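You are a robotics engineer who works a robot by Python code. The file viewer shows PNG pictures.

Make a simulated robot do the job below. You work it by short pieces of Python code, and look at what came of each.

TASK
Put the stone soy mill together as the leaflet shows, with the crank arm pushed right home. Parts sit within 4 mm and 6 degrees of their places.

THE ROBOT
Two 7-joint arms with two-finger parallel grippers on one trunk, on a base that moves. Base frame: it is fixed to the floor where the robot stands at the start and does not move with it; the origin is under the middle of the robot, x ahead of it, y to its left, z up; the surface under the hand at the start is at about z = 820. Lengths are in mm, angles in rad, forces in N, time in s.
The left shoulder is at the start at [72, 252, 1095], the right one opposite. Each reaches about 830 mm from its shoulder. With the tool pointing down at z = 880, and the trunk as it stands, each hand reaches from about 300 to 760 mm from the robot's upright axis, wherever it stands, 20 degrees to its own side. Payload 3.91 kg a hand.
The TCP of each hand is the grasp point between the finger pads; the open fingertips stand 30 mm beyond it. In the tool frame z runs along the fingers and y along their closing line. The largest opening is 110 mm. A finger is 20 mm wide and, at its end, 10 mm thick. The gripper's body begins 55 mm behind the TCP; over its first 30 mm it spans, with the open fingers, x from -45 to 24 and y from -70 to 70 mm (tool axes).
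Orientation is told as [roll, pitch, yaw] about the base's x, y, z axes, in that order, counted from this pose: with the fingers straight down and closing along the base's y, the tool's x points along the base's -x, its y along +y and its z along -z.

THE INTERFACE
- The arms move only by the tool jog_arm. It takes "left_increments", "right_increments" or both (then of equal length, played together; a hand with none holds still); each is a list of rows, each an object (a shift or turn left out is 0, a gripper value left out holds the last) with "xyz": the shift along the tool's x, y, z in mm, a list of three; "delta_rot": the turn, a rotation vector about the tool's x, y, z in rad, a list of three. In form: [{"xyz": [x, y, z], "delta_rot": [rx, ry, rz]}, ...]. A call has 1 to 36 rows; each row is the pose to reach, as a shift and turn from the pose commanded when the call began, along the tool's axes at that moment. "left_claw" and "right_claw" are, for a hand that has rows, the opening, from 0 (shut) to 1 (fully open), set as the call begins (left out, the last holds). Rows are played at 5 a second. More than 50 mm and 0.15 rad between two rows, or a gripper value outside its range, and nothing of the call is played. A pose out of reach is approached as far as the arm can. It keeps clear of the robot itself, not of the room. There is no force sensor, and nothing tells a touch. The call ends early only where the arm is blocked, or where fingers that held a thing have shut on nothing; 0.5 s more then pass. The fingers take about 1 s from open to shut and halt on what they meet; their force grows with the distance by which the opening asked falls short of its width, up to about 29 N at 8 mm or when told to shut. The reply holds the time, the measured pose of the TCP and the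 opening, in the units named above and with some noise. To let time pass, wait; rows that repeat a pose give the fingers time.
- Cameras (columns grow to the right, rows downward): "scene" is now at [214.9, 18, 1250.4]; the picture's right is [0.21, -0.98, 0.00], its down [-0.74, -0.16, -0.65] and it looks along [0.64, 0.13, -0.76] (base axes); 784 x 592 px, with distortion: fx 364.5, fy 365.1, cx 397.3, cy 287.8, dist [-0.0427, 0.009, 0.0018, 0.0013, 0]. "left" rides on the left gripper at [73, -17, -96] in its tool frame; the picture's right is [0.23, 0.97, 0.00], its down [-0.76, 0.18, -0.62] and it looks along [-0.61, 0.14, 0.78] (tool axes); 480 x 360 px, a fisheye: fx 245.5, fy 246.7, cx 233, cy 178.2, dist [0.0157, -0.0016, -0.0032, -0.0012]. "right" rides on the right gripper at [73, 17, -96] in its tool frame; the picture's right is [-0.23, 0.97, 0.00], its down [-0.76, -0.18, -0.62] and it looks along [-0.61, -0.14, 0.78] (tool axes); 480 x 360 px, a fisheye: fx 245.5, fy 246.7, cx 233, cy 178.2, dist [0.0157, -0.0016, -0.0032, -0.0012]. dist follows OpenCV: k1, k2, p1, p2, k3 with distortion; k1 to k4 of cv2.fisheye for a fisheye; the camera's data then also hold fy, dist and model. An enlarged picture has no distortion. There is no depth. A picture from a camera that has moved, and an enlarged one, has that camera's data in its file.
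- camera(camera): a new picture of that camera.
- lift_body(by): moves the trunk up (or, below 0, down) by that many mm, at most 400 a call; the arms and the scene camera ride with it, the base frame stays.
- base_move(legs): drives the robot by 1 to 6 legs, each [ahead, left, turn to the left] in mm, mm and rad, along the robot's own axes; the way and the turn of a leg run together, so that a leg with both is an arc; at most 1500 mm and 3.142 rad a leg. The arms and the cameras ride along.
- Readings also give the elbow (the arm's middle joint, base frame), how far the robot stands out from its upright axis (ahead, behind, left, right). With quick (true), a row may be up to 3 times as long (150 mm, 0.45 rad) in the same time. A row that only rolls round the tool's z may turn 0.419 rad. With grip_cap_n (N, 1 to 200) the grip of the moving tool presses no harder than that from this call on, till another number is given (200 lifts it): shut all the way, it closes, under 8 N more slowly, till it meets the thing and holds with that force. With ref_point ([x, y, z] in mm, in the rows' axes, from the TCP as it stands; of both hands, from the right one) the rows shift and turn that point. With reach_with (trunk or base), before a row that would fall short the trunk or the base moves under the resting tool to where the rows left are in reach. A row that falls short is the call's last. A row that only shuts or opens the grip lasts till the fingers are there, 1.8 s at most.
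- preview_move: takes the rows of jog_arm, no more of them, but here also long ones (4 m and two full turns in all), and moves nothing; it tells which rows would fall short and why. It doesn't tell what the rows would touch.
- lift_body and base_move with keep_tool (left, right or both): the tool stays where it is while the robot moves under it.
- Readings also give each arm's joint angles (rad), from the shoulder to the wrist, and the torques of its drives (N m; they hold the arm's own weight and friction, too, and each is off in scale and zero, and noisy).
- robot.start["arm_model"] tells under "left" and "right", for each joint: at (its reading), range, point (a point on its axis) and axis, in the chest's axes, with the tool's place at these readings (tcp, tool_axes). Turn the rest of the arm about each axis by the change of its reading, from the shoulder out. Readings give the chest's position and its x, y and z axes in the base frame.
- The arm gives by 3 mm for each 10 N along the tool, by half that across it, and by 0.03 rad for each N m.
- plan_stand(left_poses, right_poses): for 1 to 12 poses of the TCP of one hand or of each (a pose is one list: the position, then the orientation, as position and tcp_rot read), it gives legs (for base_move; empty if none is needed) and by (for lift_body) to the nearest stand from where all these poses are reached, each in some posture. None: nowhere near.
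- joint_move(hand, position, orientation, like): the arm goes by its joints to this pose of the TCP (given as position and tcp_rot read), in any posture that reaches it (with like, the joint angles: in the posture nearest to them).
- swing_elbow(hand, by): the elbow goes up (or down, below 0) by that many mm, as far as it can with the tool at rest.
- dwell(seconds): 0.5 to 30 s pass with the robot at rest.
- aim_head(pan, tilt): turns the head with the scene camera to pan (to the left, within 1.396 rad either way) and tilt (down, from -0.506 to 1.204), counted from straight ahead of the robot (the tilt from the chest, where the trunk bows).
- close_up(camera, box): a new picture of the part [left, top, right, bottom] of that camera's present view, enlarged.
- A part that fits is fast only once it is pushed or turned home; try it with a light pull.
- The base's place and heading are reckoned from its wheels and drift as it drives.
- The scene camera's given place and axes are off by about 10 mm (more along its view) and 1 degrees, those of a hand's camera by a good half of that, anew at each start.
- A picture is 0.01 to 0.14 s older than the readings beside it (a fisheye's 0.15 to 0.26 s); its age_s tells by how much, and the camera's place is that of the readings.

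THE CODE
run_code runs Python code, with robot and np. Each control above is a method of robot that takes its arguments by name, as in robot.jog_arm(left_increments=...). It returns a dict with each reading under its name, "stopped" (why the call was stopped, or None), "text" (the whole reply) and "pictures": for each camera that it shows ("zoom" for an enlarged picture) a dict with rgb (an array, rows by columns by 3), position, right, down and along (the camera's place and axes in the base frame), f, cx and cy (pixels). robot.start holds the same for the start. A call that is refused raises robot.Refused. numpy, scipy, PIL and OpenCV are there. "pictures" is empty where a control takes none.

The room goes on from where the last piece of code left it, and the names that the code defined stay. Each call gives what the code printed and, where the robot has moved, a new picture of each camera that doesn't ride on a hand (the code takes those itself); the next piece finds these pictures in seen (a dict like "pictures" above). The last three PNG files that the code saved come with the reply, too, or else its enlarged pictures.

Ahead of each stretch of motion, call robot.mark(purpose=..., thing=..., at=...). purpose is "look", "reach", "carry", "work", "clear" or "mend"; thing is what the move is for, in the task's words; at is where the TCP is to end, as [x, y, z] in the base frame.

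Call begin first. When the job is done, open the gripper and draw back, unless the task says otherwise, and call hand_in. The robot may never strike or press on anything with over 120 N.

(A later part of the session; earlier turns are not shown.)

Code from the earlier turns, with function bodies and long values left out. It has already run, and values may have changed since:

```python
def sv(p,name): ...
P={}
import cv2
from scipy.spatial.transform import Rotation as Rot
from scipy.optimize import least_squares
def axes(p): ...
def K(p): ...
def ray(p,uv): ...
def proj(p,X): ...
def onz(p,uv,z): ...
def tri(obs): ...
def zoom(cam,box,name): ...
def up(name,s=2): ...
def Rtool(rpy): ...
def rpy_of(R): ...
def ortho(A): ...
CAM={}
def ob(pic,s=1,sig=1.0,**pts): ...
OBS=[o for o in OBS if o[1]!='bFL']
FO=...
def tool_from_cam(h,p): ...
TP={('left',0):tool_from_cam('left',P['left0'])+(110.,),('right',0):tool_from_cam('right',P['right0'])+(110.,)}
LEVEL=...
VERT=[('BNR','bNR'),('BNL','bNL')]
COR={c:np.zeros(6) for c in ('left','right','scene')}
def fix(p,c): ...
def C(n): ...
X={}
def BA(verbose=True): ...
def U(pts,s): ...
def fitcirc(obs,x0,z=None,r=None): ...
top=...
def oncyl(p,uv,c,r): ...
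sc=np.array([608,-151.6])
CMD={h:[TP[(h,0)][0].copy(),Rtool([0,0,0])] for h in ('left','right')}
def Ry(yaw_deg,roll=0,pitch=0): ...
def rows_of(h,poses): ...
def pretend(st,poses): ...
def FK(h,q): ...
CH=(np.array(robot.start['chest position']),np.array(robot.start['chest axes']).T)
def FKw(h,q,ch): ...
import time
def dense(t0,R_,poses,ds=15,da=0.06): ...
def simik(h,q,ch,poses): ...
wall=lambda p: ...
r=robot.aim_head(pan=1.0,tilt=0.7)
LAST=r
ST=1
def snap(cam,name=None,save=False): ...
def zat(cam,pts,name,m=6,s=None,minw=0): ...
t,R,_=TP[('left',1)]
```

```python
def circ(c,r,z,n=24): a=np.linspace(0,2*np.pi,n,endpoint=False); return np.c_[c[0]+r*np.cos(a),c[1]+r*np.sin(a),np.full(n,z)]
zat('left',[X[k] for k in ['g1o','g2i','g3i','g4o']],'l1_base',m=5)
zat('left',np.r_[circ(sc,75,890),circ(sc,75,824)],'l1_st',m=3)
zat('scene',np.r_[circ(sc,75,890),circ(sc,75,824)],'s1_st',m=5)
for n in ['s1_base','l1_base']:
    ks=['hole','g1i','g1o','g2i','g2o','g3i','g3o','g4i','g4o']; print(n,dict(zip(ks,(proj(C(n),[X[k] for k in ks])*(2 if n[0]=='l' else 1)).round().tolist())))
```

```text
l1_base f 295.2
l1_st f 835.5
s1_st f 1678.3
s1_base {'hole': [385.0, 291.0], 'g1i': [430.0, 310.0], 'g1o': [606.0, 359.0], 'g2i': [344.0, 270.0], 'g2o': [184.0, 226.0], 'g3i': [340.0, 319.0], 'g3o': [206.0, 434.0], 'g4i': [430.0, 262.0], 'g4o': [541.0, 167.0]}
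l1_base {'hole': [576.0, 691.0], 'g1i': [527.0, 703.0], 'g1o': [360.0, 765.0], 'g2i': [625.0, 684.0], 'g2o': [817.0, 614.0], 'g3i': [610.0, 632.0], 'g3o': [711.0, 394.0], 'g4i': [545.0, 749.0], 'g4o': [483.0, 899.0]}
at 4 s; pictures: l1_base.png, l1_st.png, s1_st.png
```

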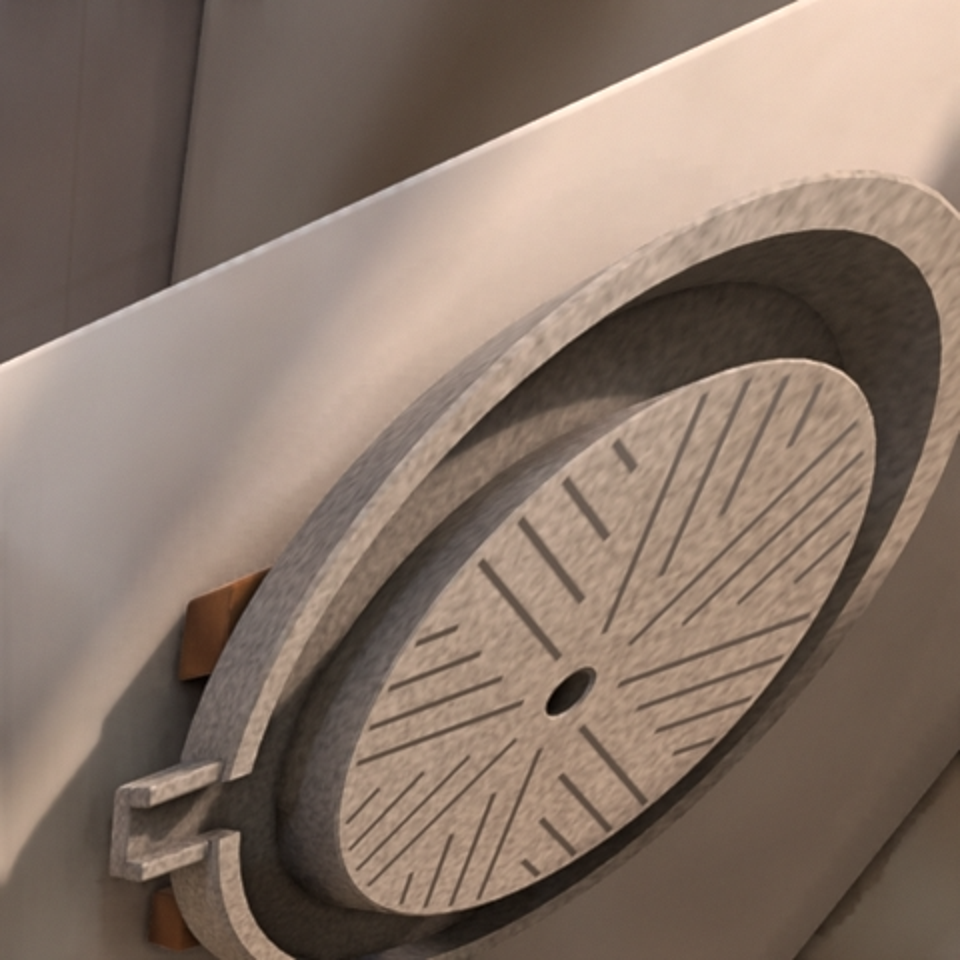

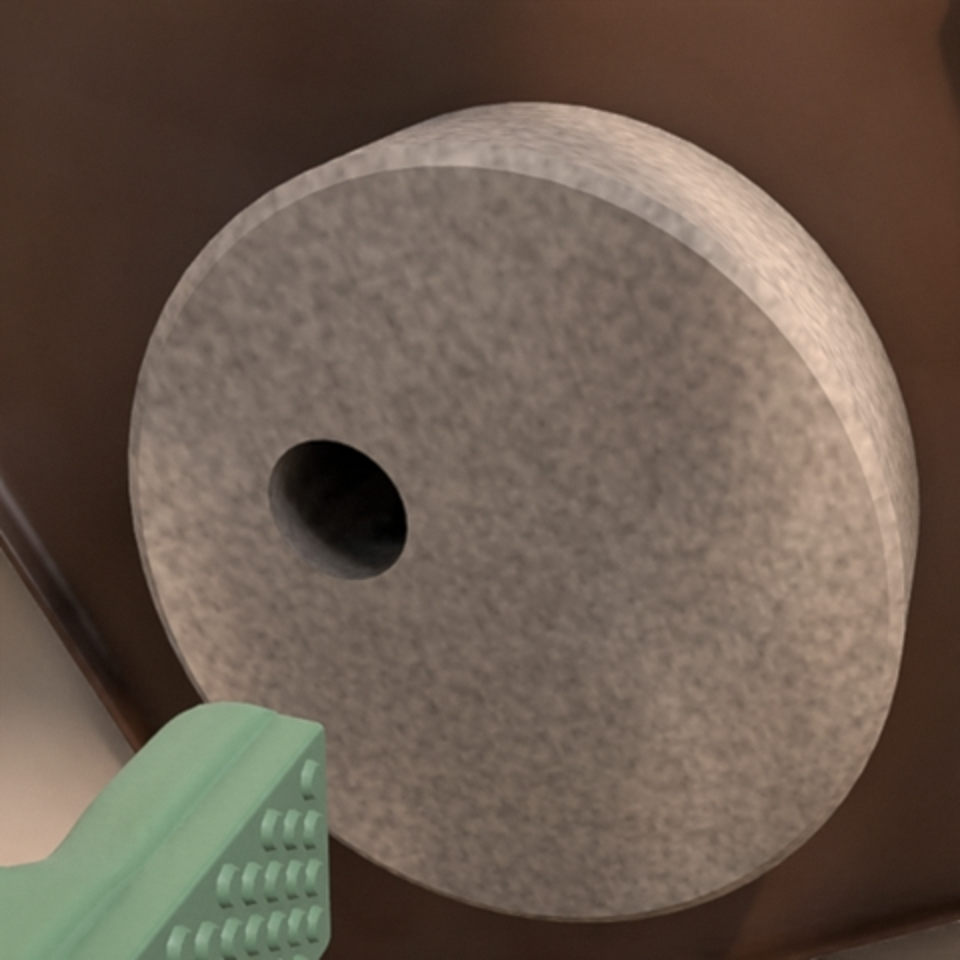

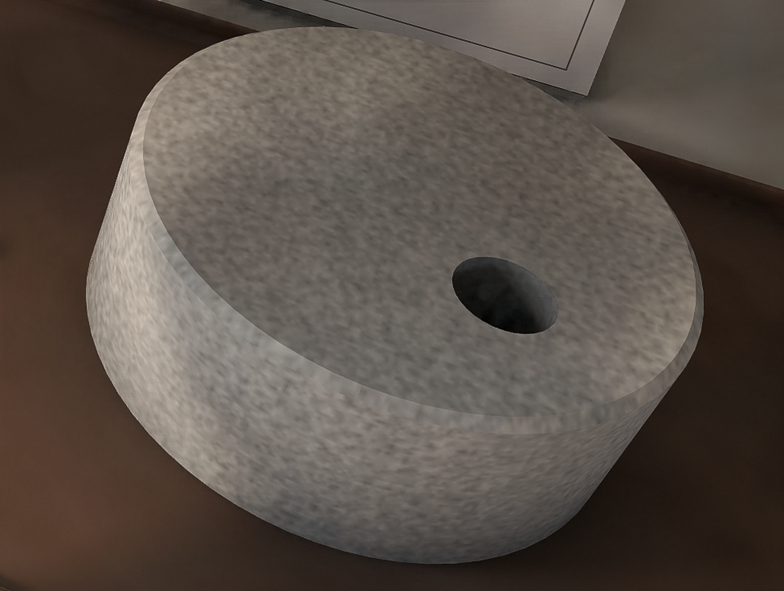

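```python
ob('l1_blk',2,0.8,BNR=(164.5,167),BFR=(227.5,447),BFL=(743,277),pin=(332,274),han=(724,172),ch=(567.5,498.5),cNR=(501,419),cFR=(498,609),cNL=(641,400),cFL=(628,592),tR=(511,915),tL=(588,905))
ob('s1_blk',1,1.2,BNR=(559,511),BFR=(623.5,376),BFL=(251.5,239),BNL=(170.5,357),bNR=(552,560),bNL=(172,405),pin=(504,348.5),han=(314,98),ch=(421,217.5),cNR=(436,274),cFR=(502,197),cFL=(415,156),tR=(606,60),tL=(550,36))
ob('s1_base',1,1.2,hole=(390.5,291),g1i=(435,310),g1o=(611,358),g2i=(350,270),g2o=(189,226.5),g3i=(346,319.5),g3o=(211,434),g4i=(436,262),g4o=(546,167))
ob('l1_base',2,0.7,hole=(571,691.5),g1i=(522,703),g1o=(356,764),g2i=(620,684),g2o=(810,614),g3i=(604,633),g3o=(703,395),g4i=(540,749),g4o=(479,898))
ob('l1_st',2,1,feed=(337.5,510)); ob('s1_st',1,1.5,feed=(504.5,295)); ob('s_st',1,1.5,feed=(532.5,275)); ob('r_st',2,1,feed=(300.5,562.5))
FO+=[('s1_f','left',1,1,1,(98,189)),('s1_f','left',1,-1,1,(170,168)),('s1_f','left',1,1,-1,(617,416))]
LEVEL[2]+=['cNL','cFL']
COR['drift']=np.zeros(6)
def drift(p,c):
    R=Rot.from_rotvec(c[3:]/1000).as_matrix(); q=dict(p); o=np.array([0,0,900.])
    q['position']=R@(p['position']-o)+o+c[:3]
    for k in ('right','down','along'): q[k]=R@p[k]
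    return q
def C(n):
    q=fix(P[n],COR[CAM[n][0]]); return drift(q,COR['drift']) if CAM[n][1]==0 else q
def BA(verbose=True):
    names=sorted({o[1] for o in OBS})
    for k in names:
        if k not in X:
            oo=[(C(o[0]),o[2]) for o in OBS if o[1]==k]
            X[k]=tri(oo)[0] if len(oo)>1 else onz(oo[0][0],oo[0][1],860)[0]
    cams=list(COR); nc=6*len(cams)
    pics=sorted({o[0] for o in OBS}|{f[0] for f in FO})
    byp={n:[o for o in OBS if o[0]==n] for n in pics}
    def res(v,det=False):
        cor={c:v[6*i:6*i+6] for i,c in enumerate(cams)}; fw,fy,fh=v[nc:nc+3]
        Xs=dict(zip(names,v[nc+3:].reshape(-1,3))); out=[];D={}
        Q={n:fix(P[n],cor[CAM[n][0]]) for n in pics}
        for n in pics:
            if byp[n]:
                q=drift(Q[n],cor['drift']) if CAM[n][1]==0 else Q[n]
                e=proj(q,[Xs[o[1]] for o in byp[n]])-np.array([o[2] for o in byp[n]])
                out.append((e/np.array([o[3] for o in byp[n]])[:,None]).ravel()); D[n]={o[1]:x for o,x in zip(byp[n],e)}
        for n,h,st,sx,sy,uv in FO:
            t,R,op=TP[(h,st)]; W=t+R@np.array([sx*fw,sy*(op/2+fy),fh])
            e=proj(Q[n],W)[0]-uv; mm=np.linalg.norm(W-Q[n]['position'])/Q[n]['f']
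            out.append(e*mm/(0.5 if CAM[n][0].startswith('scene') else 0.3)); D.setdefault(n,{})[(sx,sy)]=e*mm
        for c in cams:
            if c=='drift': out.append(cor[c]/[4,4,0.3,0.7,0.7,8])
            elif c=='scene1': out.append((cor[c]-cor['scene'])/[1,1,1,2,2,2])
            else: out.append(cor[c]/(np.array([7,7,10,12,12,12]) if c.startswith('scene') else np.array([4,4,5,7,7,7])))
        out.append([(fw-10)/1,fy/0.7,(fh-30)/0.5])
        for L in LEVEL:
            z=np.array([Xs[k][2] for k in L if k in Xs]); out.append((z-z.mean())/0.1)
        for a,b in VERT: out.append((Xs[a][:2]-Xs[b][:2])/0.15)
        return D if det else np.concatenate([np.ravel(o) for o in out])
    v0=np.r_[np.concatenate([COR[c] for c in cams]),10,0,30,np.concatenate([X[k] for k in names])]
    s=least_squares(res,v0,loss='soft_l1',f_scale=2)
    cov=np.linalg.pinv(s.jac.T@s.jac); sd=np.sqrt(np.diag(cov))
    for i,c in enumerate(cams): COR[c]=s.x[6*i:6*i+6]; print(c,COR[c],sd[6*i:6*i+6])
    print('finger',s.x[nc:nc+3],'cost',s.cost,len(s.fun))
    for i,k in enumerate(names):
        X[k]=s.x[nc+3+3*i:nc+6+3*i]
        if verbose is True or k in verbose: print(k,X[k],sd[nc+3+3*i:nc+6+3*i])
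    for n,d in res(s.x,True).items():
        k=max(d,key=lambda k:np.linalg.norm(d[k])); print(n,'rms %.2f'%np.sqrt(np.mean([x@x for x in d.values()])),'worst',k,d[k])
BA()
top+=[('l1_st',U([(450,165),(330,187),(230,255),(600,200),(750,300),(850,440),(893,600),(140,440),(600,917),(450,888),(800,842)],2)),('s1_st',U([(144,150),(175,248),(270,345),(400,403),(500,418),(620,398),(680,347),(696,285),(320,27),(450,50),(600,130)],1))]
print('top',fitcirc(top,[600,-150,895,75]))
```

```text
left [ 0.86  0.02  3.87  1.93 -0.19 -1.76] [0.26 0.47 0.56 2.39 1.35 1.03]
right [ 6.61  0.96  3.81  3.82 -6.94 -7.38] [0.28 0.47 0.61 2.16 1.24 1.07]
scene [ -3.16  10.69   2.39 -13.27  -6.36   6.82] [0.68 0.65 0.5  1.75 1.47 0.88]
scene1 [ -4.55  11.15   2.65 -13.22  -7.42   7.95] [0.8  0.91 0.64 1.59 1.68 1.38]
drift [-0.59 -0.26 -0.19  0.03  0.37  0.26] [0.44 0.58 0.29 0.64 0.6  0.87]
finger [ 9.73  0.68 29.92] cost 29.121503375697955 301
BFL [536.98  74.29 843.83] [0.68 0.49 0.99]
BFR [554.67 -34.11 843.86] [0.72 0.35 0.99]
BNL [487.56  66.16 843.85] [0.62 0.5  0.99]
BNR [505.6  -42.01 843.87] [0.63 0.33 0.99]
bNL [487.59  66.1  823.85] [0.63 0.49 1.04]
bNR [505.64 -42.12 823.88] [0.65 0.34 1.04]
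cFL [594.26  55.22 843.41] [0.79 0.52 0.95]
cFR [594.37  25.48 843.43] [0.76 0.43 0.95]
cNL [556.47  55.29 843.4 ] [0.73 0.54 0.95]
cNR [556.59  25.37 843.41] [0.69 0.42 0.95]
ch [573.44  40.36 843.4 ] [0.72 0.45 0.95]
feed [ 586.95 -181.84  890.31] [0.78 0.42 1.08]
g1i [518.08 283.   903.85] [0.67 0.68 0.77]
g1o [530.23 229.57 903.87] [0.64 0.61 0.77]
g2i [516.86 316.16 903.87] [0.69 0.73 0.77]
g2o [504.77 369.6  903.85] [0.73 0.83 0.77]
g3i [500.96 298.96 903.85] [0.66 0.69 0.77]
g3o [447.53 287.09 903.86] [0.63 0.66 0.77]
g4i [533.83 300.23 903.86] [0.69 0.71 0.77]
g4o [587.01 311.93 903.84] [0.78 0.77 0.77]
han [517.08  44.1  928.36] [0.48 0.36 0.8 ]
hole [516.83 299.39 903.84] [0.68 0.7  0.77]
pin [525.61 -11.69 866.2 ] [0.62 0.35 1.  ]
tL [668.25  50.24 843.39] [0.95 0.5  0.95]
tR [668.43  30.48 843.38] [0.95 0.47 0.95]
l1_base rms 0.29 worst g1o [0.49 0.21]
l1_blk rms 0.38 worst tR [ 0.25 -0.76]
l1_st rms 0.84 worst feed [-0.72  0.42]
l_base rms 0.25 worst hole [-0.38 -0.05]
l_blk rms 0.46 worst cFR [ 0.83 -0.12]
r_base rms 0.86 worst g4o [ 0.42 -1.4 ]
r_blk rms 0.51 worst cNR [-0.31  0.91]
r_st rms 0.57 worst feed [ 0.   -0.57]
s1_base rms 0.64 worst g1o [0.91 0.81]
s1_blk rms 1.01 worst BNR [1.69 1.54]
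s1_st rms 0.36 worst feed [-0.07 -0.35]
s_base rms 0.63 worst g4i [-0.65  0.74]
s_blk rms 0.90 worst tL [-0.08 -1.47]
s_st rms 0.69 worst feed [-0.67 -0.15]
l_f1 rms 0.17 worst (-1, -1) [ 0.15 -0.11]
l_f2 rms 0.21 worst (1, 1) [-0.27 -0.02]
r_f1 rms 0.09 worst (-1, -1) [-0.11  0.06]
r_f2 rms 0.15 worst (1, 1) [0.14 0.12]
s_lf rms 0.33 worst (1, -1) [0.04 0.51]
s_rf1 rms 0.32 worst (1, 1) [ 0.07 -0.31]
s_rf2 rms 0.43 worst (-1, -1) [-0.03 -0.5 ]
s1_f rms 0.26 worst (-1, 1) [ 0.2  -0.23]
top (array([ 606.86, -151.39,  889.12,   72.15]), np.float64(2.0970231874304517))
at 4 s; pictures: none, as the robot has not moved
```

```python
def rounded(pts,rad):
    pts=[np.array(p,float) for p in pts]; out=[pts[0]]
    for i in range(1,len(pts)-1):
        a,b,c=pts[i-1:i+2]; la,lc=np.linalg.norm(a-b),np.linalg.norm(c-b)
        r_=rad[i-1] if np.ndim(rad) else rad
        ra=min(r_,la*(1 if i==1 else .5)); rc=min(r_,lc*(1 if i==len(pts)-2 else .5))
        p0=b+(a-b)/la*ra; p2=b+(c-b)/lc*rc
        out+=[(1-s)**2*p0+2*s*(1-s)*b+s*s*p2 for s in np.linspace(0,1,15)]
    out.append(pts[-1]); return np.array(out)
def path(h,via,R1=None,v=180,rad=50,w=0.5,rspan=(0,1),ramp=0.3,nmin=2):
    t0,R_=CMD[h]; R1=R_ if R1 is None else R1
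    pl=rounded([t0]+list(via),rad); s=np.r_[0,np.cumsum(np.linalg.norm(np.diff(pl,axis=0),axis=1))]
    rv=Rot.from_matrix(R1@R_.T).as_rotvec()
    T=max(s[-1]/v,np.linalg.norm(rv)/w/(rspan[1]-rspan[0]))/(1-ramp); n=int(max(nmin,np.ceil(T*5)))
    tt=np.linspace(0,1,401); vel=np.clip(np.minimum(tt,1-tt)/max(ramp,1e-6),0,1); u=np.cumsum(vel); u=(u-u[0])/(u[-1]-u[0])
    out=[]
    for k in range(1,n+1):
        f=np.interp(k/n,tt,u); g=np.clip((f-rspan[0])/(rspan[1]-rspan[0]),0,1)
        out.append((np.array([np.interp(f*s[-1],s,pl[:,j]) for j in range(3)]),Rot.from_rotvec(rv*g).as_matrix()@R_))
    return out
LOG=[]
def play(h,poses,claw=None,**kw):
    global ST,LAST
    a={h+'_increments':rows_of(h,poses)}
    if claw is not None: a[h+'_claw']=claw
    r=robot.jog_arm(**a,**kw); LAST=r; CMD[h]=[np.array(poses[-1][0],float),poses[-1][1]]
    ST+=1; t,R=tool_from_cam(h,P[snap(h)]); TP[(h,ST)]=(t,R,r[h+'_opening'])
    LOG.append(dict(st=ST,r=r,t=t,R=R,cmd=(CMD[h][0].copy(),CMD[h][1].copy())))
    print('ST',ST,'t',r['t'],'rows',len(poses),'stopped',r['stopped'],[ (k,r[k]) for k in r if 'short' in k or 'back' in k])
    print(' cmd',CMD[h][0],'cam',t,'read',r[h+'_position'],'err',t-CMD[h][0],'rot err mrad',1000*Rot.from_matrix(R@CMD[h][1].T).as_rotvec())
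    print(' open',r[h+'_opening'],'q',r[h+'_joint angles'],'tau',r[h+'_joint torques'],'elbow',r[h+'_elbow'],'wall %.0f'%wall(r[h+'_elbow']),'chest',r['chest position'])
    return r
def check(h,poses):
    s=robot.preview_move(**{h+'_increments':rows_of(h,poses)})['text']; print(s); return s.startswith('every')
CMD['left']=[TP[('left',1)][0].copy(),Rtool([0,0,-0.3482])]
CMD['right']=[TP[('right',1)][0].copy(),Rtool([0,0,-0.3482])]
g=[X['pin'][0],X['pin'][1],912]
pp=path('left',[[g[0],g[1],990],g],v=200,rad=70)
if check('left',pp):
    robot.mark(purpose='reach',thing='pivot pin',at=[g[0],g[1],882])
    play('left',pp,claw=0.33)
    snap('left',save=True)
    t,R,op=TP[('left',ST)]
    tips=[t+R@np.array([sx*10,sy*(op/2+5),30]) for sx in (1,-1) for sy in (1,-1)]
    zat('left',tips+[X['pin'],X['pin']-[0,0,24]],'l2_pin',m=12)
    zat('scene',tips+[X['pin'],X['pin']-[0,0,24]],'s2_pin',m=12)
```

```text
every row is in reach
ST 2 t 5.9 rows 9 stopped None []
 cmd [525.61 -11.69 912.  ] cam [526.85 -12.17 911.  ] read [526.6, -12.6, 911.6] err [ 1.24 -0.49 -1.  ] rot err mrad [-0.67 -1.31  0.25]
 open 36.0 q [-0.236, 2.175, 0.595, 2.128, 1.819, -1.138, 0.89] tau [12.22, 6.17, 7.02, -1.28, 0.01, 0.05, 0.03] elbow [409.2, 243.7, 1224.4] wall 345 chest [66.0, -180.3, 1104.7]
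l2_pin f 1031.9
s2_pin f 3841.4
at 6 s; pictures: scene, left2.png, l2_pin.png, s2_pin.png
```

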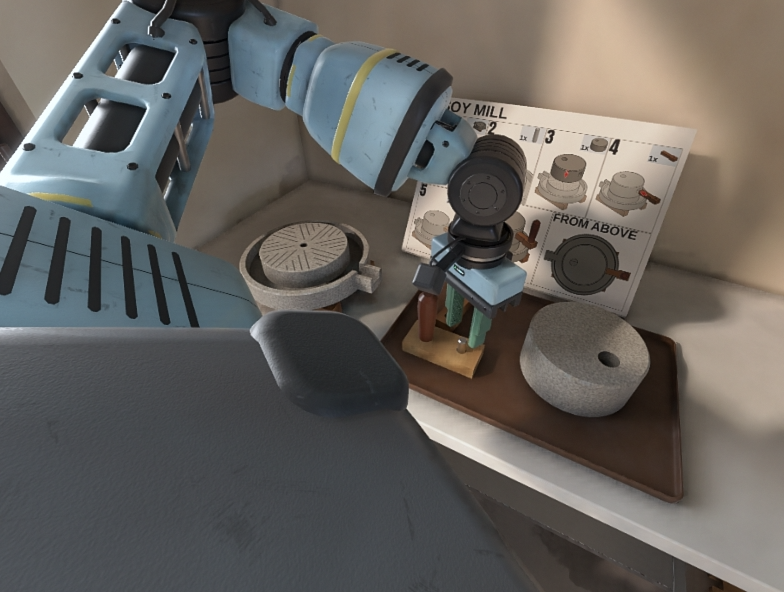

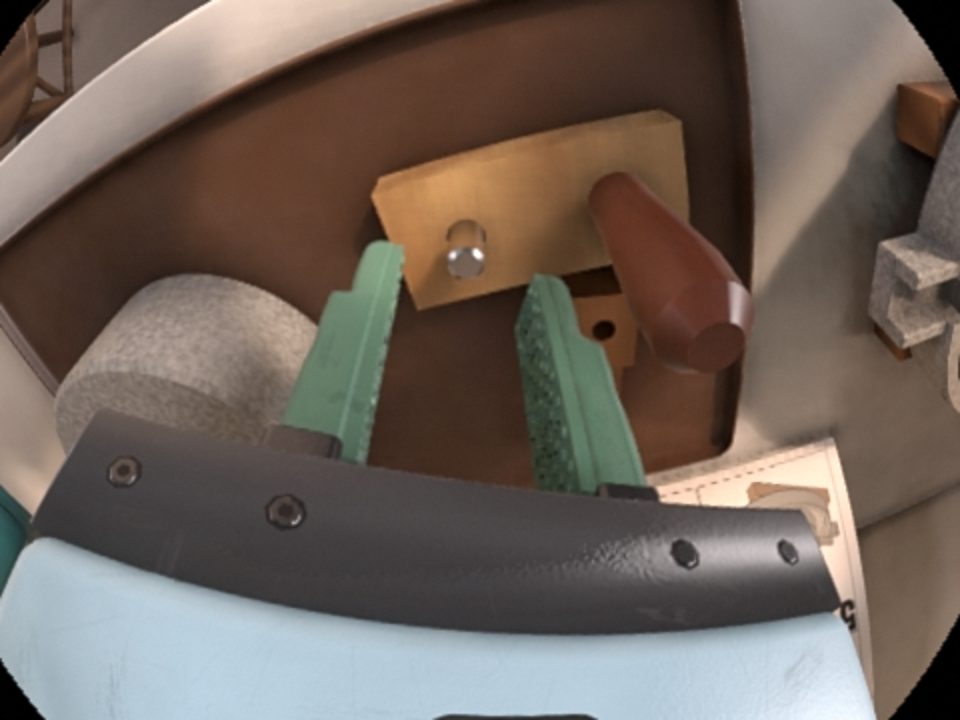

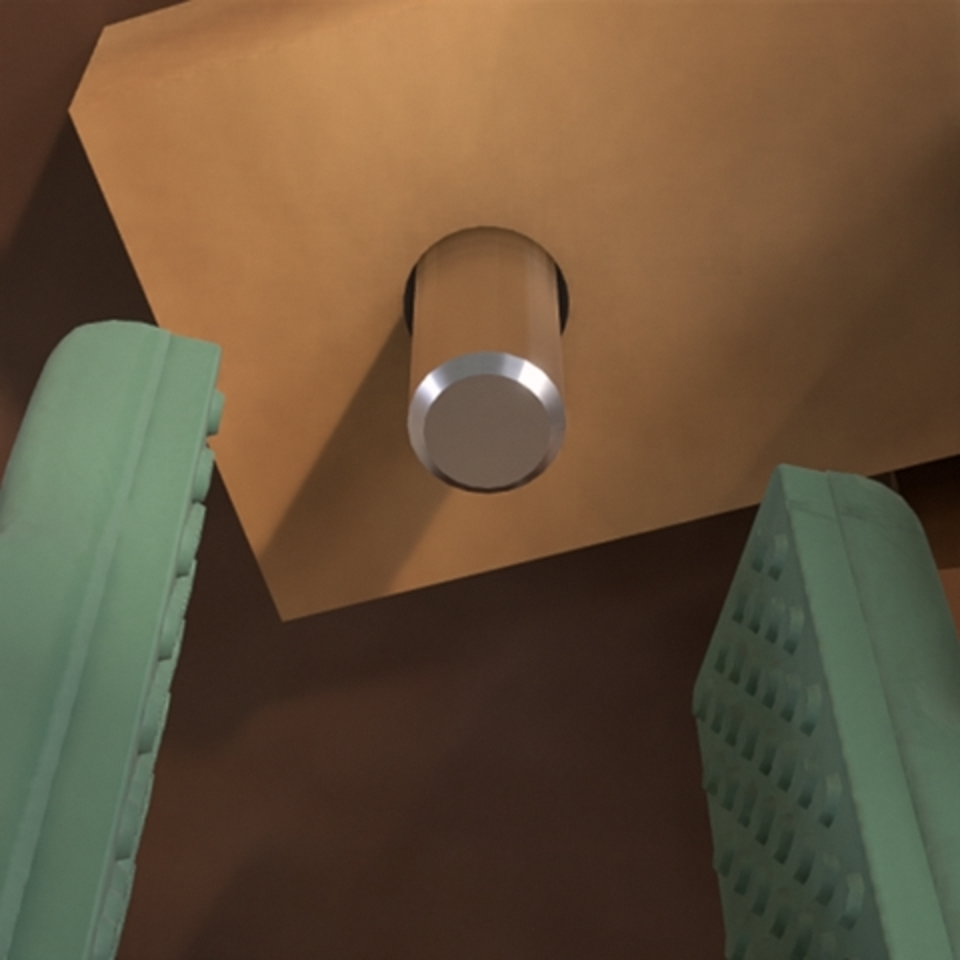

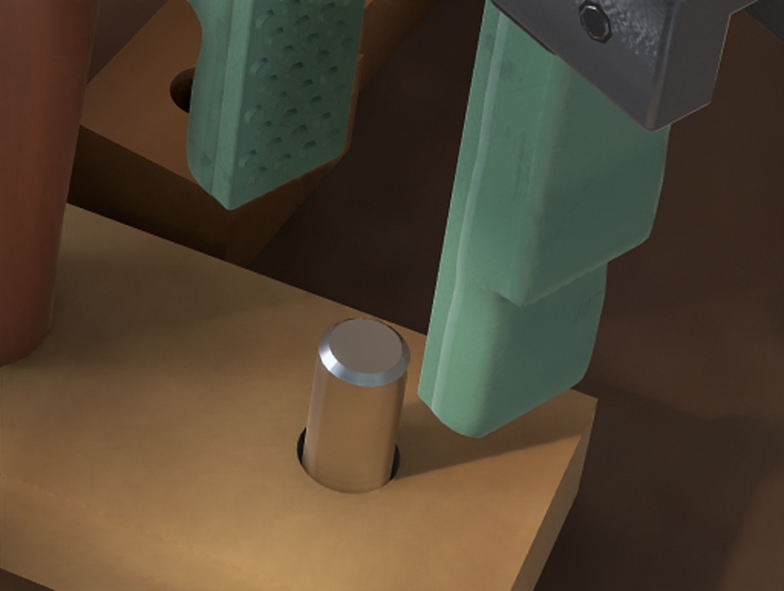

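```python
for n,s,pts in [('l2_pin',2,dict(pin=(488,431),BNR=(68,110),bNR=(105,26),BFR=(283,621))),('s2_pin',1,dict(pin=(365.5,346),BFR=(597,399)))]:
    for k,uv in pts.items(): print(n,k,(proj(C(n),X[k])[0]+.5)*s-.5-uv)
    ob(n,s,1.2,**pts)
FO+=[('l2_pin','left',2,1,-1,(221,346)),('l2_pin','left',2,1,1,(778,464)),('l2_pin','left',2,-1,1,(693,692)),('s2_pin','left',2,1,1,(229,211)),('s2_pin','left',2,-1,1,(344,153)),('s2_pin','left',2,1,-1,(417,396))]
BA(['pin','hole','han','ch','feed'])
print(P['scene1']['position'],P['scene2']['position'])
print('pin dia',157/2*np.dot(X['pin']-C('l2_pin')['position'],C('l2_pin')['along'])/P['l2_pin']['f'])
```

```text
l2_pin pin [ -8.55 -20.71]
l2_pin BNR [ -7.6  -26.51]
l2_pin bNR [ -7.28 -23.13]
l2_pin BFR [ -7.53 -14.55]
s2_pin pin [ 0.9  -0.43]
s2_pin BFR [0.43 0.16]
left [ 0.18 -1.49  4.32 -4.99  0.37 -0.05] [0.27 0.39 0.56 1.34 1.1  0.94]
right [ 6.5   0.47  4.53  1.11 -6.16 -6.22] [0.28 0.45 0.61 1.87 1.24 1.06]
scene [ -3.39  11.03   3.07 -11.4   -5.69   6.59] [0.74 0.6  0.5  1.48 1.52 0.86]
scene1 [ -4.52  11.48   3.85 -12.37  -5.31   6.43] [0.82 0.86 0.55 1.44 1.63 1.19]
drift [-0.09 -0.88 -0.26 -0.73  0.6   0.54] [0.44 0.55 0.29 0.73 0.6  0.86]
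finger [ 9.63  0.46 29.9 ] cost 1501.3716917844094 325
ch [575.26  40.04 842.65] [0.52 0.32 0.8 ]
feed [ 588.03 -182.09  890.47] [0.67 0.39 0.95]
han [518.41  43.82 927.56] [0.4  0.28 0.73]
hole [518.45 299.09 902.87] [0.61 0.54 0.75]
pin [527.25 -11.93 865.47] [0.44 0.21 0.8 ]
l1_base rms 0.48 worst g3o [ 1.1  -0.03]
l1_blk rms 0.67 worst BNR [0.29 1.38]
l1_st rms 1.47 worst feed [-1.25  0.76]
l2_pin rms 36.74 worst (-1, 1) [-49.99 -49.95]
l_base rms 0.35 worst g4o [ 0.57 -0.16]
l_blk rms 0.92 worst BNR [-1.46  0.73]
r_base rms 0.90 worst g4o [ 0.21 -1.49]
r_blk rms 0.68 worst BNR [0.14 0.98]
r_st rms 0.77 worst feed [-0.02 -0.77]
s1_base rms 0.73 worst g1o [0.92 1.04]
s1_blk rms 1.04 worst BNR [2.28 1.44]
s1_st rms 0.70 worst feed [-0.43 -0.55]
s2_pin rms 0.43 worst BFR [0.13 0.55]
s_base rms 0.84 worst g3o [ 1.22 -0.05]
s_blk rms 1.20 worst bNR [-2.03  0.08]
s_st rms 0.85 worst feed [-0.85 -0.01]
l_f1 rms 0.90 worst (1, -1) [0.67 0.66]
l_f2 rms 0.64 worst (-1, 1) [0.72 0.21]
r_f1 rms 0.24 worst (-1, -1) [-0.26  0.07]
r_f2 rms 0.21 worst (-1, 1) [ 0.06 -0.2 ]
s_lf rms 0.38 worst (1, -1) [-0.4   0.38]
s_rf1 rms 0.71 worst (1, 1) [ 0.61 -0.36]
s_rf2 rms 0.60 worst (1, -1) [0.65 0.05]
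s1_f rms 0.46 worst (1, -1) [-0.63  0.06]
[ 212.3 -147.7 1264.9] [ 212.3 -147.6 1264.8]
pin dia 11.65017044840191
at 6 s; pictures: none, as the robot has not moved
```

```python
FO=[(f[:5]+(tuple(U(f[5],2)),) if f[0]=='l2_pin' else f) for f in FO]
BA(['pin','hole','han','ch','feed'])
def fres(n):
    for f in FO:
        if f[0]==n:
            t,R,op=TP[(f[1],f[2])]; W=t+R@np.array([f[3]*9.7,f[4]*(op/2+.6),29.9]); q=fix(P[n],COR[CAM[n][0]])
            print(n,f[3:5],(proj(q,W)[0]-f[5])*np.linalg.norm(W-q['position'])/q['f'])
fres('l2_pin');fres('s2_pin')
```

```text
left [ 0.9  -1.27  3.27 -7.24 -0.61 -0.4 ] [0.19 0.37 0.53 1.28 1.03 0.88]
right [ 6.71  0.25  3.77 -1.15 -7.4  -6.22] [0.27 0.44 0.57 1.77 1.16 1.05]
scene [-3.58 11.82  2.84 -9.08 -4.86  6.08] [0.68 0.58 0.48 1.39 1.41 0.82]
scene1 [-4.78 12.59  3.68 -9.62 -5.14  5.32] [0.78 0.84 0.54 1.39 1.55 1.14]
drift [-0.12 -0.48 -0.26 -0.21  0.73  0.99] [0.41 0.52 0.29 0.64 0.62 0.85]
finger [ 9.75  0.73 29.9 ] cost 43.21891160347463 325
ch [575.78  40.47 842.84] [0.44 0.28 0.74]
feed [ 588.51 -181.95  890.64] [0.61 0.38 0.91]
han [518.61  44.25 927.77] [0.32 0.23 0.69]
hole [518.88 300.13 902.74] [0.53 0.45 0.69]
pin [527.77 -11.51 865.32] [0.38 0.17 0.76]
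l1_base rms 0.44 worst g3o [ 0.99 -0.16]
l1_blk rms 0.60 worst BNR [0.29 1.1 ]
l1_st rms 0.76 worst feed [-0.56  0.53]
l2_pin rms 0.84 worst pin [-1.43 -0.65]
l_base rms 0.36 worst g4o [ 0.61 -0.24]
l_blk rms 0.79 worst bNL [-1.24 -0.41]
r_base rms 0.88 worst g4o [ 0.3  -1.43]
r_blk rms 0.63 worst cNR [-0.21  0.89]
r_st rms 0.95 worst feed [ 0.08 -0.94]
s1_base rms 0.70 worst g1o [0.82 1.18]
s1_blk rms 1.05 worst BNR [2.16 1.3 ]
s1_st rms 0.81 worst feed [ 0.11 -0.8 ]
s2_pin rms 0.34 worst pin [ 0.12 -0.52]
s_base rms 0.68 worst g1o [-0.41  1.04]
s_blk rms 1.07 worst bNR [-1.59  0.39]
s_st rms 0.29 worst feed [-0.28  0.08]
l_f1 rms 0.28 worst (-1, -1) [0.28 0.09]
l_f2 rms 0.32 worst (1, 1) [-0.39 -0.08]
r_f1 rms 0.19 worst (-1, -1) [-0.17  0.11]
r_f2 rms 0.16 worst (1, 1) [0.16 0.06]
s_lf rms 0.34 worst (1, -1) [0.09 0.56]
s_rf1 rms 0.46 worst (1, 1) [ 0.17 -0.43]
s_rf2 rms 0.57 worst (1, -1) [0.59 0.07]
s1_f rms 0.42 worst (1, 1) [-0.5   0.18]
l2_pin (1, -1) [0.34 0.09]
l2_pin (1, 1) [-0.15 -0.04]
l2_pin (-1, 1) [-0.04  0.07]
s2_pin (1, 1) [0.26 0.21]
s2_pin (-1, 1) [0.11 0.2 ]
s2_pin (1, -1) [ 0.15 -0.1 ]
at 6 s; pictures: none, as the robot has not moved
```

```python
t,R,_=TP[('left',ST)]
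g=CMD['left'][0]+(X['pin']+[0,0,17.5]-t)
robot.mark(purpose='reach',thing='pivot pin',at=g.tolist())
play('left',path('left',[g],v=70))
play('left',[tuple(CMD['left'])],claw=0)
t,R,op=TP[('left',ST)]
def tips_(h='left'):
    t,R,op=TP[(h,ST)]; return [t+R@np.array([sx*10,sy*(op/2+5),30]) for sx in (1,-1) for sy in (1,-1)]
zat('left',tips_()+[X['pin'],X['pin']-[0,0,24]],'l4_pin',m=12)
```

```text
ST 3 t 6.9 rows 3 stopped None []
 cmd [526.54 -11.02 883.82] cam [526.68 -10.88 881.04] read [526.2, -10.8, 885.1] err [ 0.14  0.14 -2.77] rot err mrad [ 3.23  0.36 -0.89]
 open 36.0 q [-0.298, 2.189, 0.572, 2.124, 1.761, -1.073, 0.913] tau [12.08, 5.71, 6.63, -1.15, -0.04, -0.01, -0.01] elbow [413.3, 239.0, 1214.9] wall 351 chest [66.1, -180.3, 1104.7]
ST 4 t 7.7 rows 1 stopped None []
 cmd [526.54 -11.02 883.82] cam [526.58 -10.9  880.95] read [526.1, -10.8, 885.0] err [ 0.04  0.12 -2.87] rot err mrad [ 3.13  0.3  -0.97]
 open 10.8 q [-0.298, 2.189, 0.572, 2.124, 1.761, -1.073, 0.913] tau [12.49, 5.72, 6.48, -1.85, -0.01, -0.08, 0.03] elbow [413.3, 239.0, 1214.9] wall 351 chest [66.1, -180.3, 1104.7]
l4_pin f 1710.1
at 8 s; pictures: scene, l4_pin.png
```

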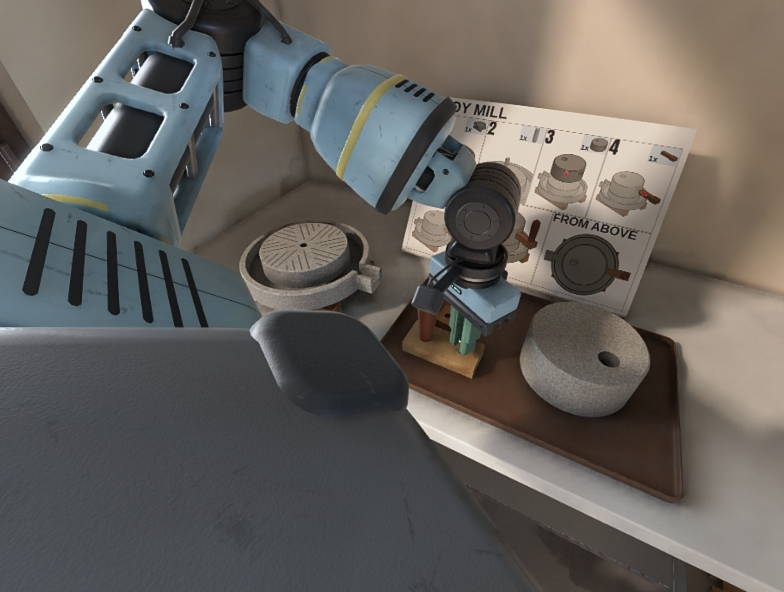

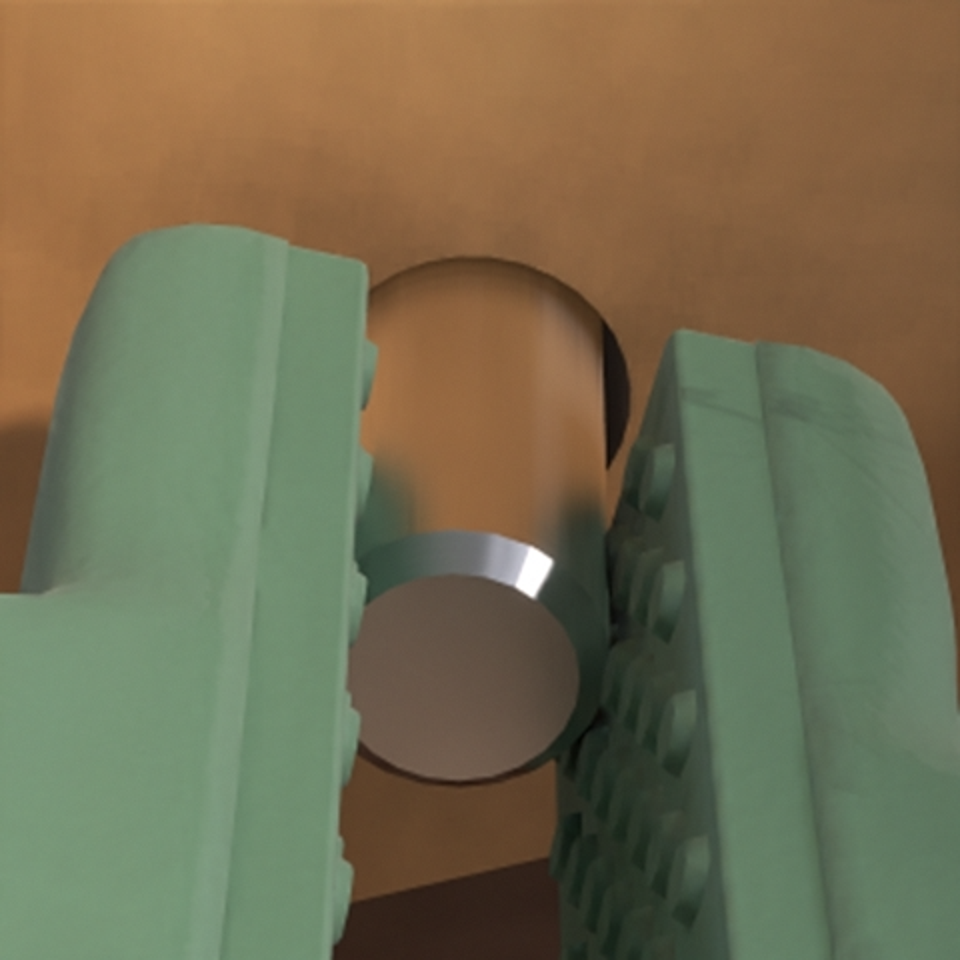

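```python
ch1=(np.array([66.0,-180.3,1104.8]),Rot.from_euler('z',-0.3475).as_matrix()@CH[1])
for L in LOG: print(L['st'],FKw('left',L['r']['left_joint angles'],ch1)[0]-L['cmd'][0])
READ={('left',0):np.array(robot.start['left_position']),('right',0):np.array(robot.start['right_position']),('left',1):np.array([581.3,-49.8,1129.6])}
PN={}
def shift(p,c,o):
    R=cv2.Rodrigues(c[3:]/1000)[0]; q=dict(p); q['position']=R@(p['position']-o)+o+c[:3]
    for k in ('right','down','along'): q[k]=R@p[k]
    return q
def piv(n): return TP[CAM[n]][0] if CAM[n] in TP else P[n]['position']
def C(n):
    q=shift(fix(P[n],COR[CAM[n][0]]),PN.get(CAM[n],np.zeros(6)),piv(n)); return drift(q,COR['drift']) if CAM[n][1]==0 else q
def T(st=None,h='left'):
    k=(h,ST if st is None else st); t,R,op=TP[k]; c=PN.get(k,np.zeros(6)); return t+c[:3],cv2.Rodrigues(c[3:]/1000)[0]@R
HO=[]  # held points (tool frame): pic, name, uv, sig
H={}
def hob(pic,s=1,sig=1.0,**pts):
    for k,uv in pts.items(): HO.append((pic,k,U(uv,s),sig))
def fob(pic,s,lst):
    for sx,sy,uv in lst: FO.append((pic,'left',CAM[pic][1],sx,sy,tuple(U(uv,s))))
HPRI=[]
def BA(verbose=(),show=()):
    for L in LOG:
        if ('left',L['st']) not in READ: READ[('left',L['st'])]=np.array(L['r']['left_position'])
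    names=sorted({o[1] for o in OBS}); hn=sorted({o[1] for o in HO})
    for k in names:
        if k not in X:
            oo=[(C(o[0]),o[2]) for o in OBS if o[1]==k]
            X[k]=tri(oo)[0] if len(oo)>1 else onz(oo[0][0],oo[0][1],900)[0]
    cams=list(COR); pics=sorted({o[0] for o in OBS}|{f[0] for f in FO}|{o[0] for o in HO}); sts=sorted({CAM[n] for n in pics})
    byp={n:[o for o in OBS if o[0]==n] for n in pics}
    keys=[('c',c,6) for c in cams]+[('s',s,6) for s in sts]+[('f',0,3)]+[('x',k,3) for k in names]+[('h',k,3) for k in hn]
    sl={};i=0
    for a,b,m in keys: sl[(a,b)]=slice(i,i+m); i+=m
    blocks=[]
    def Q(v,n): return shift(fix(P[n],v[sl['c',CAM[n][0]]]),v[sl['s',CAM[n]]],piv(n))
    def TT(v,k):
        t,R,op=TP[k]; c=v[sl['s',k]] if ('s',k) in sl else np.zeros(6); return t+c[:3],cv2.Rodrigues(c[3:]/1000)[0]@R,op
    for n in pics:
        base=[('c',CAM[n][0]),('s',CAM[n])]
        if byp[n]:
            def f(v,n=n):
                q=Q(v,n); q=drift(q,v[sl['c','drift']]) if CAM[n][1]==0 else q
                return ((proj(q,[v[sl['x',o[1]]] for o in byp[n]])-np.array([o[2] for o in byp[n]]))/np.array([o[3] for o in byp[n]])[:,None]).ravel()
            blocks.append((f,base+[('c','drift')]+[('x',o[1]) for o in byp[n]],n+' '+','.join(o[1] for o in byp[n])))
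    for n,h,st,sx,sy,uv in FO:
        def f(v,n=n,h=h,st=st,sx=sx,sy=sy,uv=uv):
            t,R,op=TT(v,(h,st)); fw,fy,fh=v[sl['f',0]]; W=t+R@np.array([sx*fw,sy*(op/2+fy),fh]); q=Q(v,n)
            return (proj(q,W)[0]-uv)*np.linalg.norm(W-q['position'])/q['f']/(0.35 if n[0]=='s' else 0.2)
        blocks.append((f,[('c',CAM[n][0]),('s',CAM[n]),('s',(h,st)),('f',0)],n+' finger'))
    for n,k,uv,sig in HO:
        def f(v,n=n,k=k,uv=uv,sig=sig):
            t,R,op=TT(v,('left',CAM[n][1])); return (proj(Q(v,n),t+R@v[sl['h',k]])[0]-uv)/sig
        blocks.append((f,[('c',CAM[n][0]),('s',CAM[n]),('s',('left',CAM[n][1])),('h',k)],n+' held '+k))
    for c in cams:
        if c=='drift': f=lambda v:v[sl['c','drift']]/[4,4,0.3,0.7,0.7,8]
        elif c=='scene1': f=lambda v:(v[sl['c','scene1']]-v[sl['c','scene']])/[1,1,1,2,2,2]
        else: f=lambda v,c=c:v[sl['c',c]]/([7,7,10,12,12,12] if c=='scene' else [4,4,5,7,7,7])
        blocks.append((f,[('c',c),('c','scene')],''))
    for s_ in sts:
        def f(v,s_=s_):
            c=v[sl['s',s_]]; e=c/[1.2,1.2,1.2,1.5,1.5,1.5]
            return np.r_[e,(TP[s_][0]+c[:3]-READ[s_])/0.8] if s_ in READ else e
        blocks.append((f,[('s',s_)],''))
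    blocks.append((lambda v:(v[sl['f',0]]-[10,0,30])/[1,.7,.5],[('f',0)],''))
    for L in LEVEL:
        L=[k for k in L if k in names]
        def f(v,L=L): z=np.array([v[sl['x',k]][2] for k in L]); return (z-z.mean())/0.1
        blocks.append((f,[('x',k) for k in L],''))
    for a,b in VERT: blocks.append((lambda v,a=a,b=b:(v[sl['x',a]][:2]-v[sl['x',b]][:2])/0.15,[('x',a),('x',b)],''))
    for ks,fn in HPRI: blocks.append((lambda v,ks=ks,fn=fn:np.array(fn(*[v[sl['h',k]] for k in ks])),[('h',k) for k in ks],''))
    v0=np.zeros(i)
    for a,b,m in keys: v0[sl[a,b]]={'c':lambda:COR[b],'s':lambda:PN.get(b,np.zeros(6)),'f':lambda:[9.7,.6,30],'x':lambda:X[b],'h':lambda:H[b]}[a]()
    res=lambda v:np.concatenate([b[0](v) for b in blocks])
    def jac(v):
        out=[]
        for f,ks,_ in blocks:
            e=f(v); J=np.zeros((len(e),len(v)))
            for k in set(ks):
                if k in sl:
                    for j in range(sl[k].start,sl[k].stop):
                        w=v.copy(); w[j]+=1e-3; J[:,j]=(f(w)-e)/1e-3
            out.append(J)
        return np.vstack(out)
    s=least_squares(res,v0,jac,loss='soft_l1',f_scale=2,ftol=1e-4,max_nfev=30)
    sd=np.sqrt(np.diag(np.linalg.pinv(s.jac.T@s.jac)))
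    for a,b,m in keys:
        if a!='f': {'c':COR,'s':PN,'x':X,'h':H}[a][b]=s.x[sl[a,b]]
    print('cost',round(s.cost,1),len(s.fun),'left',COR['left'],sd[sl['c','left']],'finger',s.x[sl['f',0]])
    for k in verbose: a='x' if k in names else 'h'; print(k,s.x[sl[a,k]],sd[sl[a,k]])
    for f,ks,nm in blocks:
        if nm and nm.split()[0] in show: print(nm,f(s.x))
t0=time.time(); BA(['pin','hole','han','ch','feed','bNR']); print(time.time()-t0)
for k in PN: print(k,PN[k])
```

```text
2 [0.74 0.2  0.27]
3 [ 0.9  -0.06  0.99]
4 [ 0.9  -0.06  0.99]
cost 31.1 379 left [ 0.73 -0.54  3.86 -1.67  0.77 -0.55] [0.28 0.45 0.54 2.27 1.73 1.15] finger [ 9.73  0.73 29.91]
pin [527.37 -11.26 865.82] [0.63 0.54 0.9 ]
hole [518.26 299.7  904.34] [0.83 0.89 0.86]
han [518.47  44.34 928.41] [0.58 0.56 0.8 ]
ch [575.15  40.72 843.67] [0.7  0.61 0.95]
feed [ 588.63 -181.67  890.01] [0.83 0.72 1.07]
bNR [507.36 -41.8  823.8 ] [0.64 0.56 0.98]
0.6321861743927002
('left', 0) [-0.26  0.44  0.3  -0.55 -0.07 -0.07]
('left', 1) [ 0.74 -0.11  0.39  0.49 -0.1   0.52]
('left', 2) [-0.61  0.13  0.76  0.25  0.06 -0.45]
('right', 0) [-0.46  0.28 -1.28  0.05  0.03 -0.45]
('scene', 0) [-0.28 -0.33 -0.05  0.36  0.03 -0.14]
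('scene1', 1) [-0.14  0.35  0.08 -0.34  0.   -0.11]
('scene1', 2) [ 0.06  0.06 -0.21  0.06  0.01  0.2 ]
at 8 s; pictures: none, as the robot has not moved
```

```python
c0=CMD['left'][0]; hx,hy,hz=X['hole']
pp=path('left',[[c0[0],c0[1],1018],[hx-0.8,hy,1010],[hx-0.8,hy,974]],v=190,rad=[45,40],ramp=0.3)
if check('left',pp):
    robot.mark(purpose='carry',thing='pivot pin',at=[hx,hy,940])
    play('left',pp)
    snap('left',save=True)
    t,R=T()
    zat('left',tips_()+[X[k] for k in ['g1i','g2i','g3i','g4i']]+[t+R@[0,0,15]],'l5_pin',m=10)
    zat('scene',tips_()+[X[k] for k in ['g1i','g2i','g3i','g4i']]+[t+R@[0,0,10]],'s5_pin',m=8)
```

```text
every row is in reach
ST 5 t 11.9 rows 17 stopped None []
 cmd [517.46 299.7  974.  ] cam [516.6  300.09 973.41] read [516.6, 301.1, 974.0] err [-0.86  0.39 -0.59] rot err mrad [ 0.81 -2.96 -0.77]
 open 10.6 q [-0.417, 1.306, 1.307, 1.841, 1.506, -1.944, 0.014] tau [4.21, 9.47, 7.6, 0.77, 0.02, 0.01, -0.14] elbow [238.9, 376.9, 1055.2] wall 187 chest [66.0, -180.3, 1105.0]
l5_pin f 1335.1
s5_pin f 4265.2
at 12 s; pictures: scene, left5.png, l5_pin.png, s5_pin.png
```

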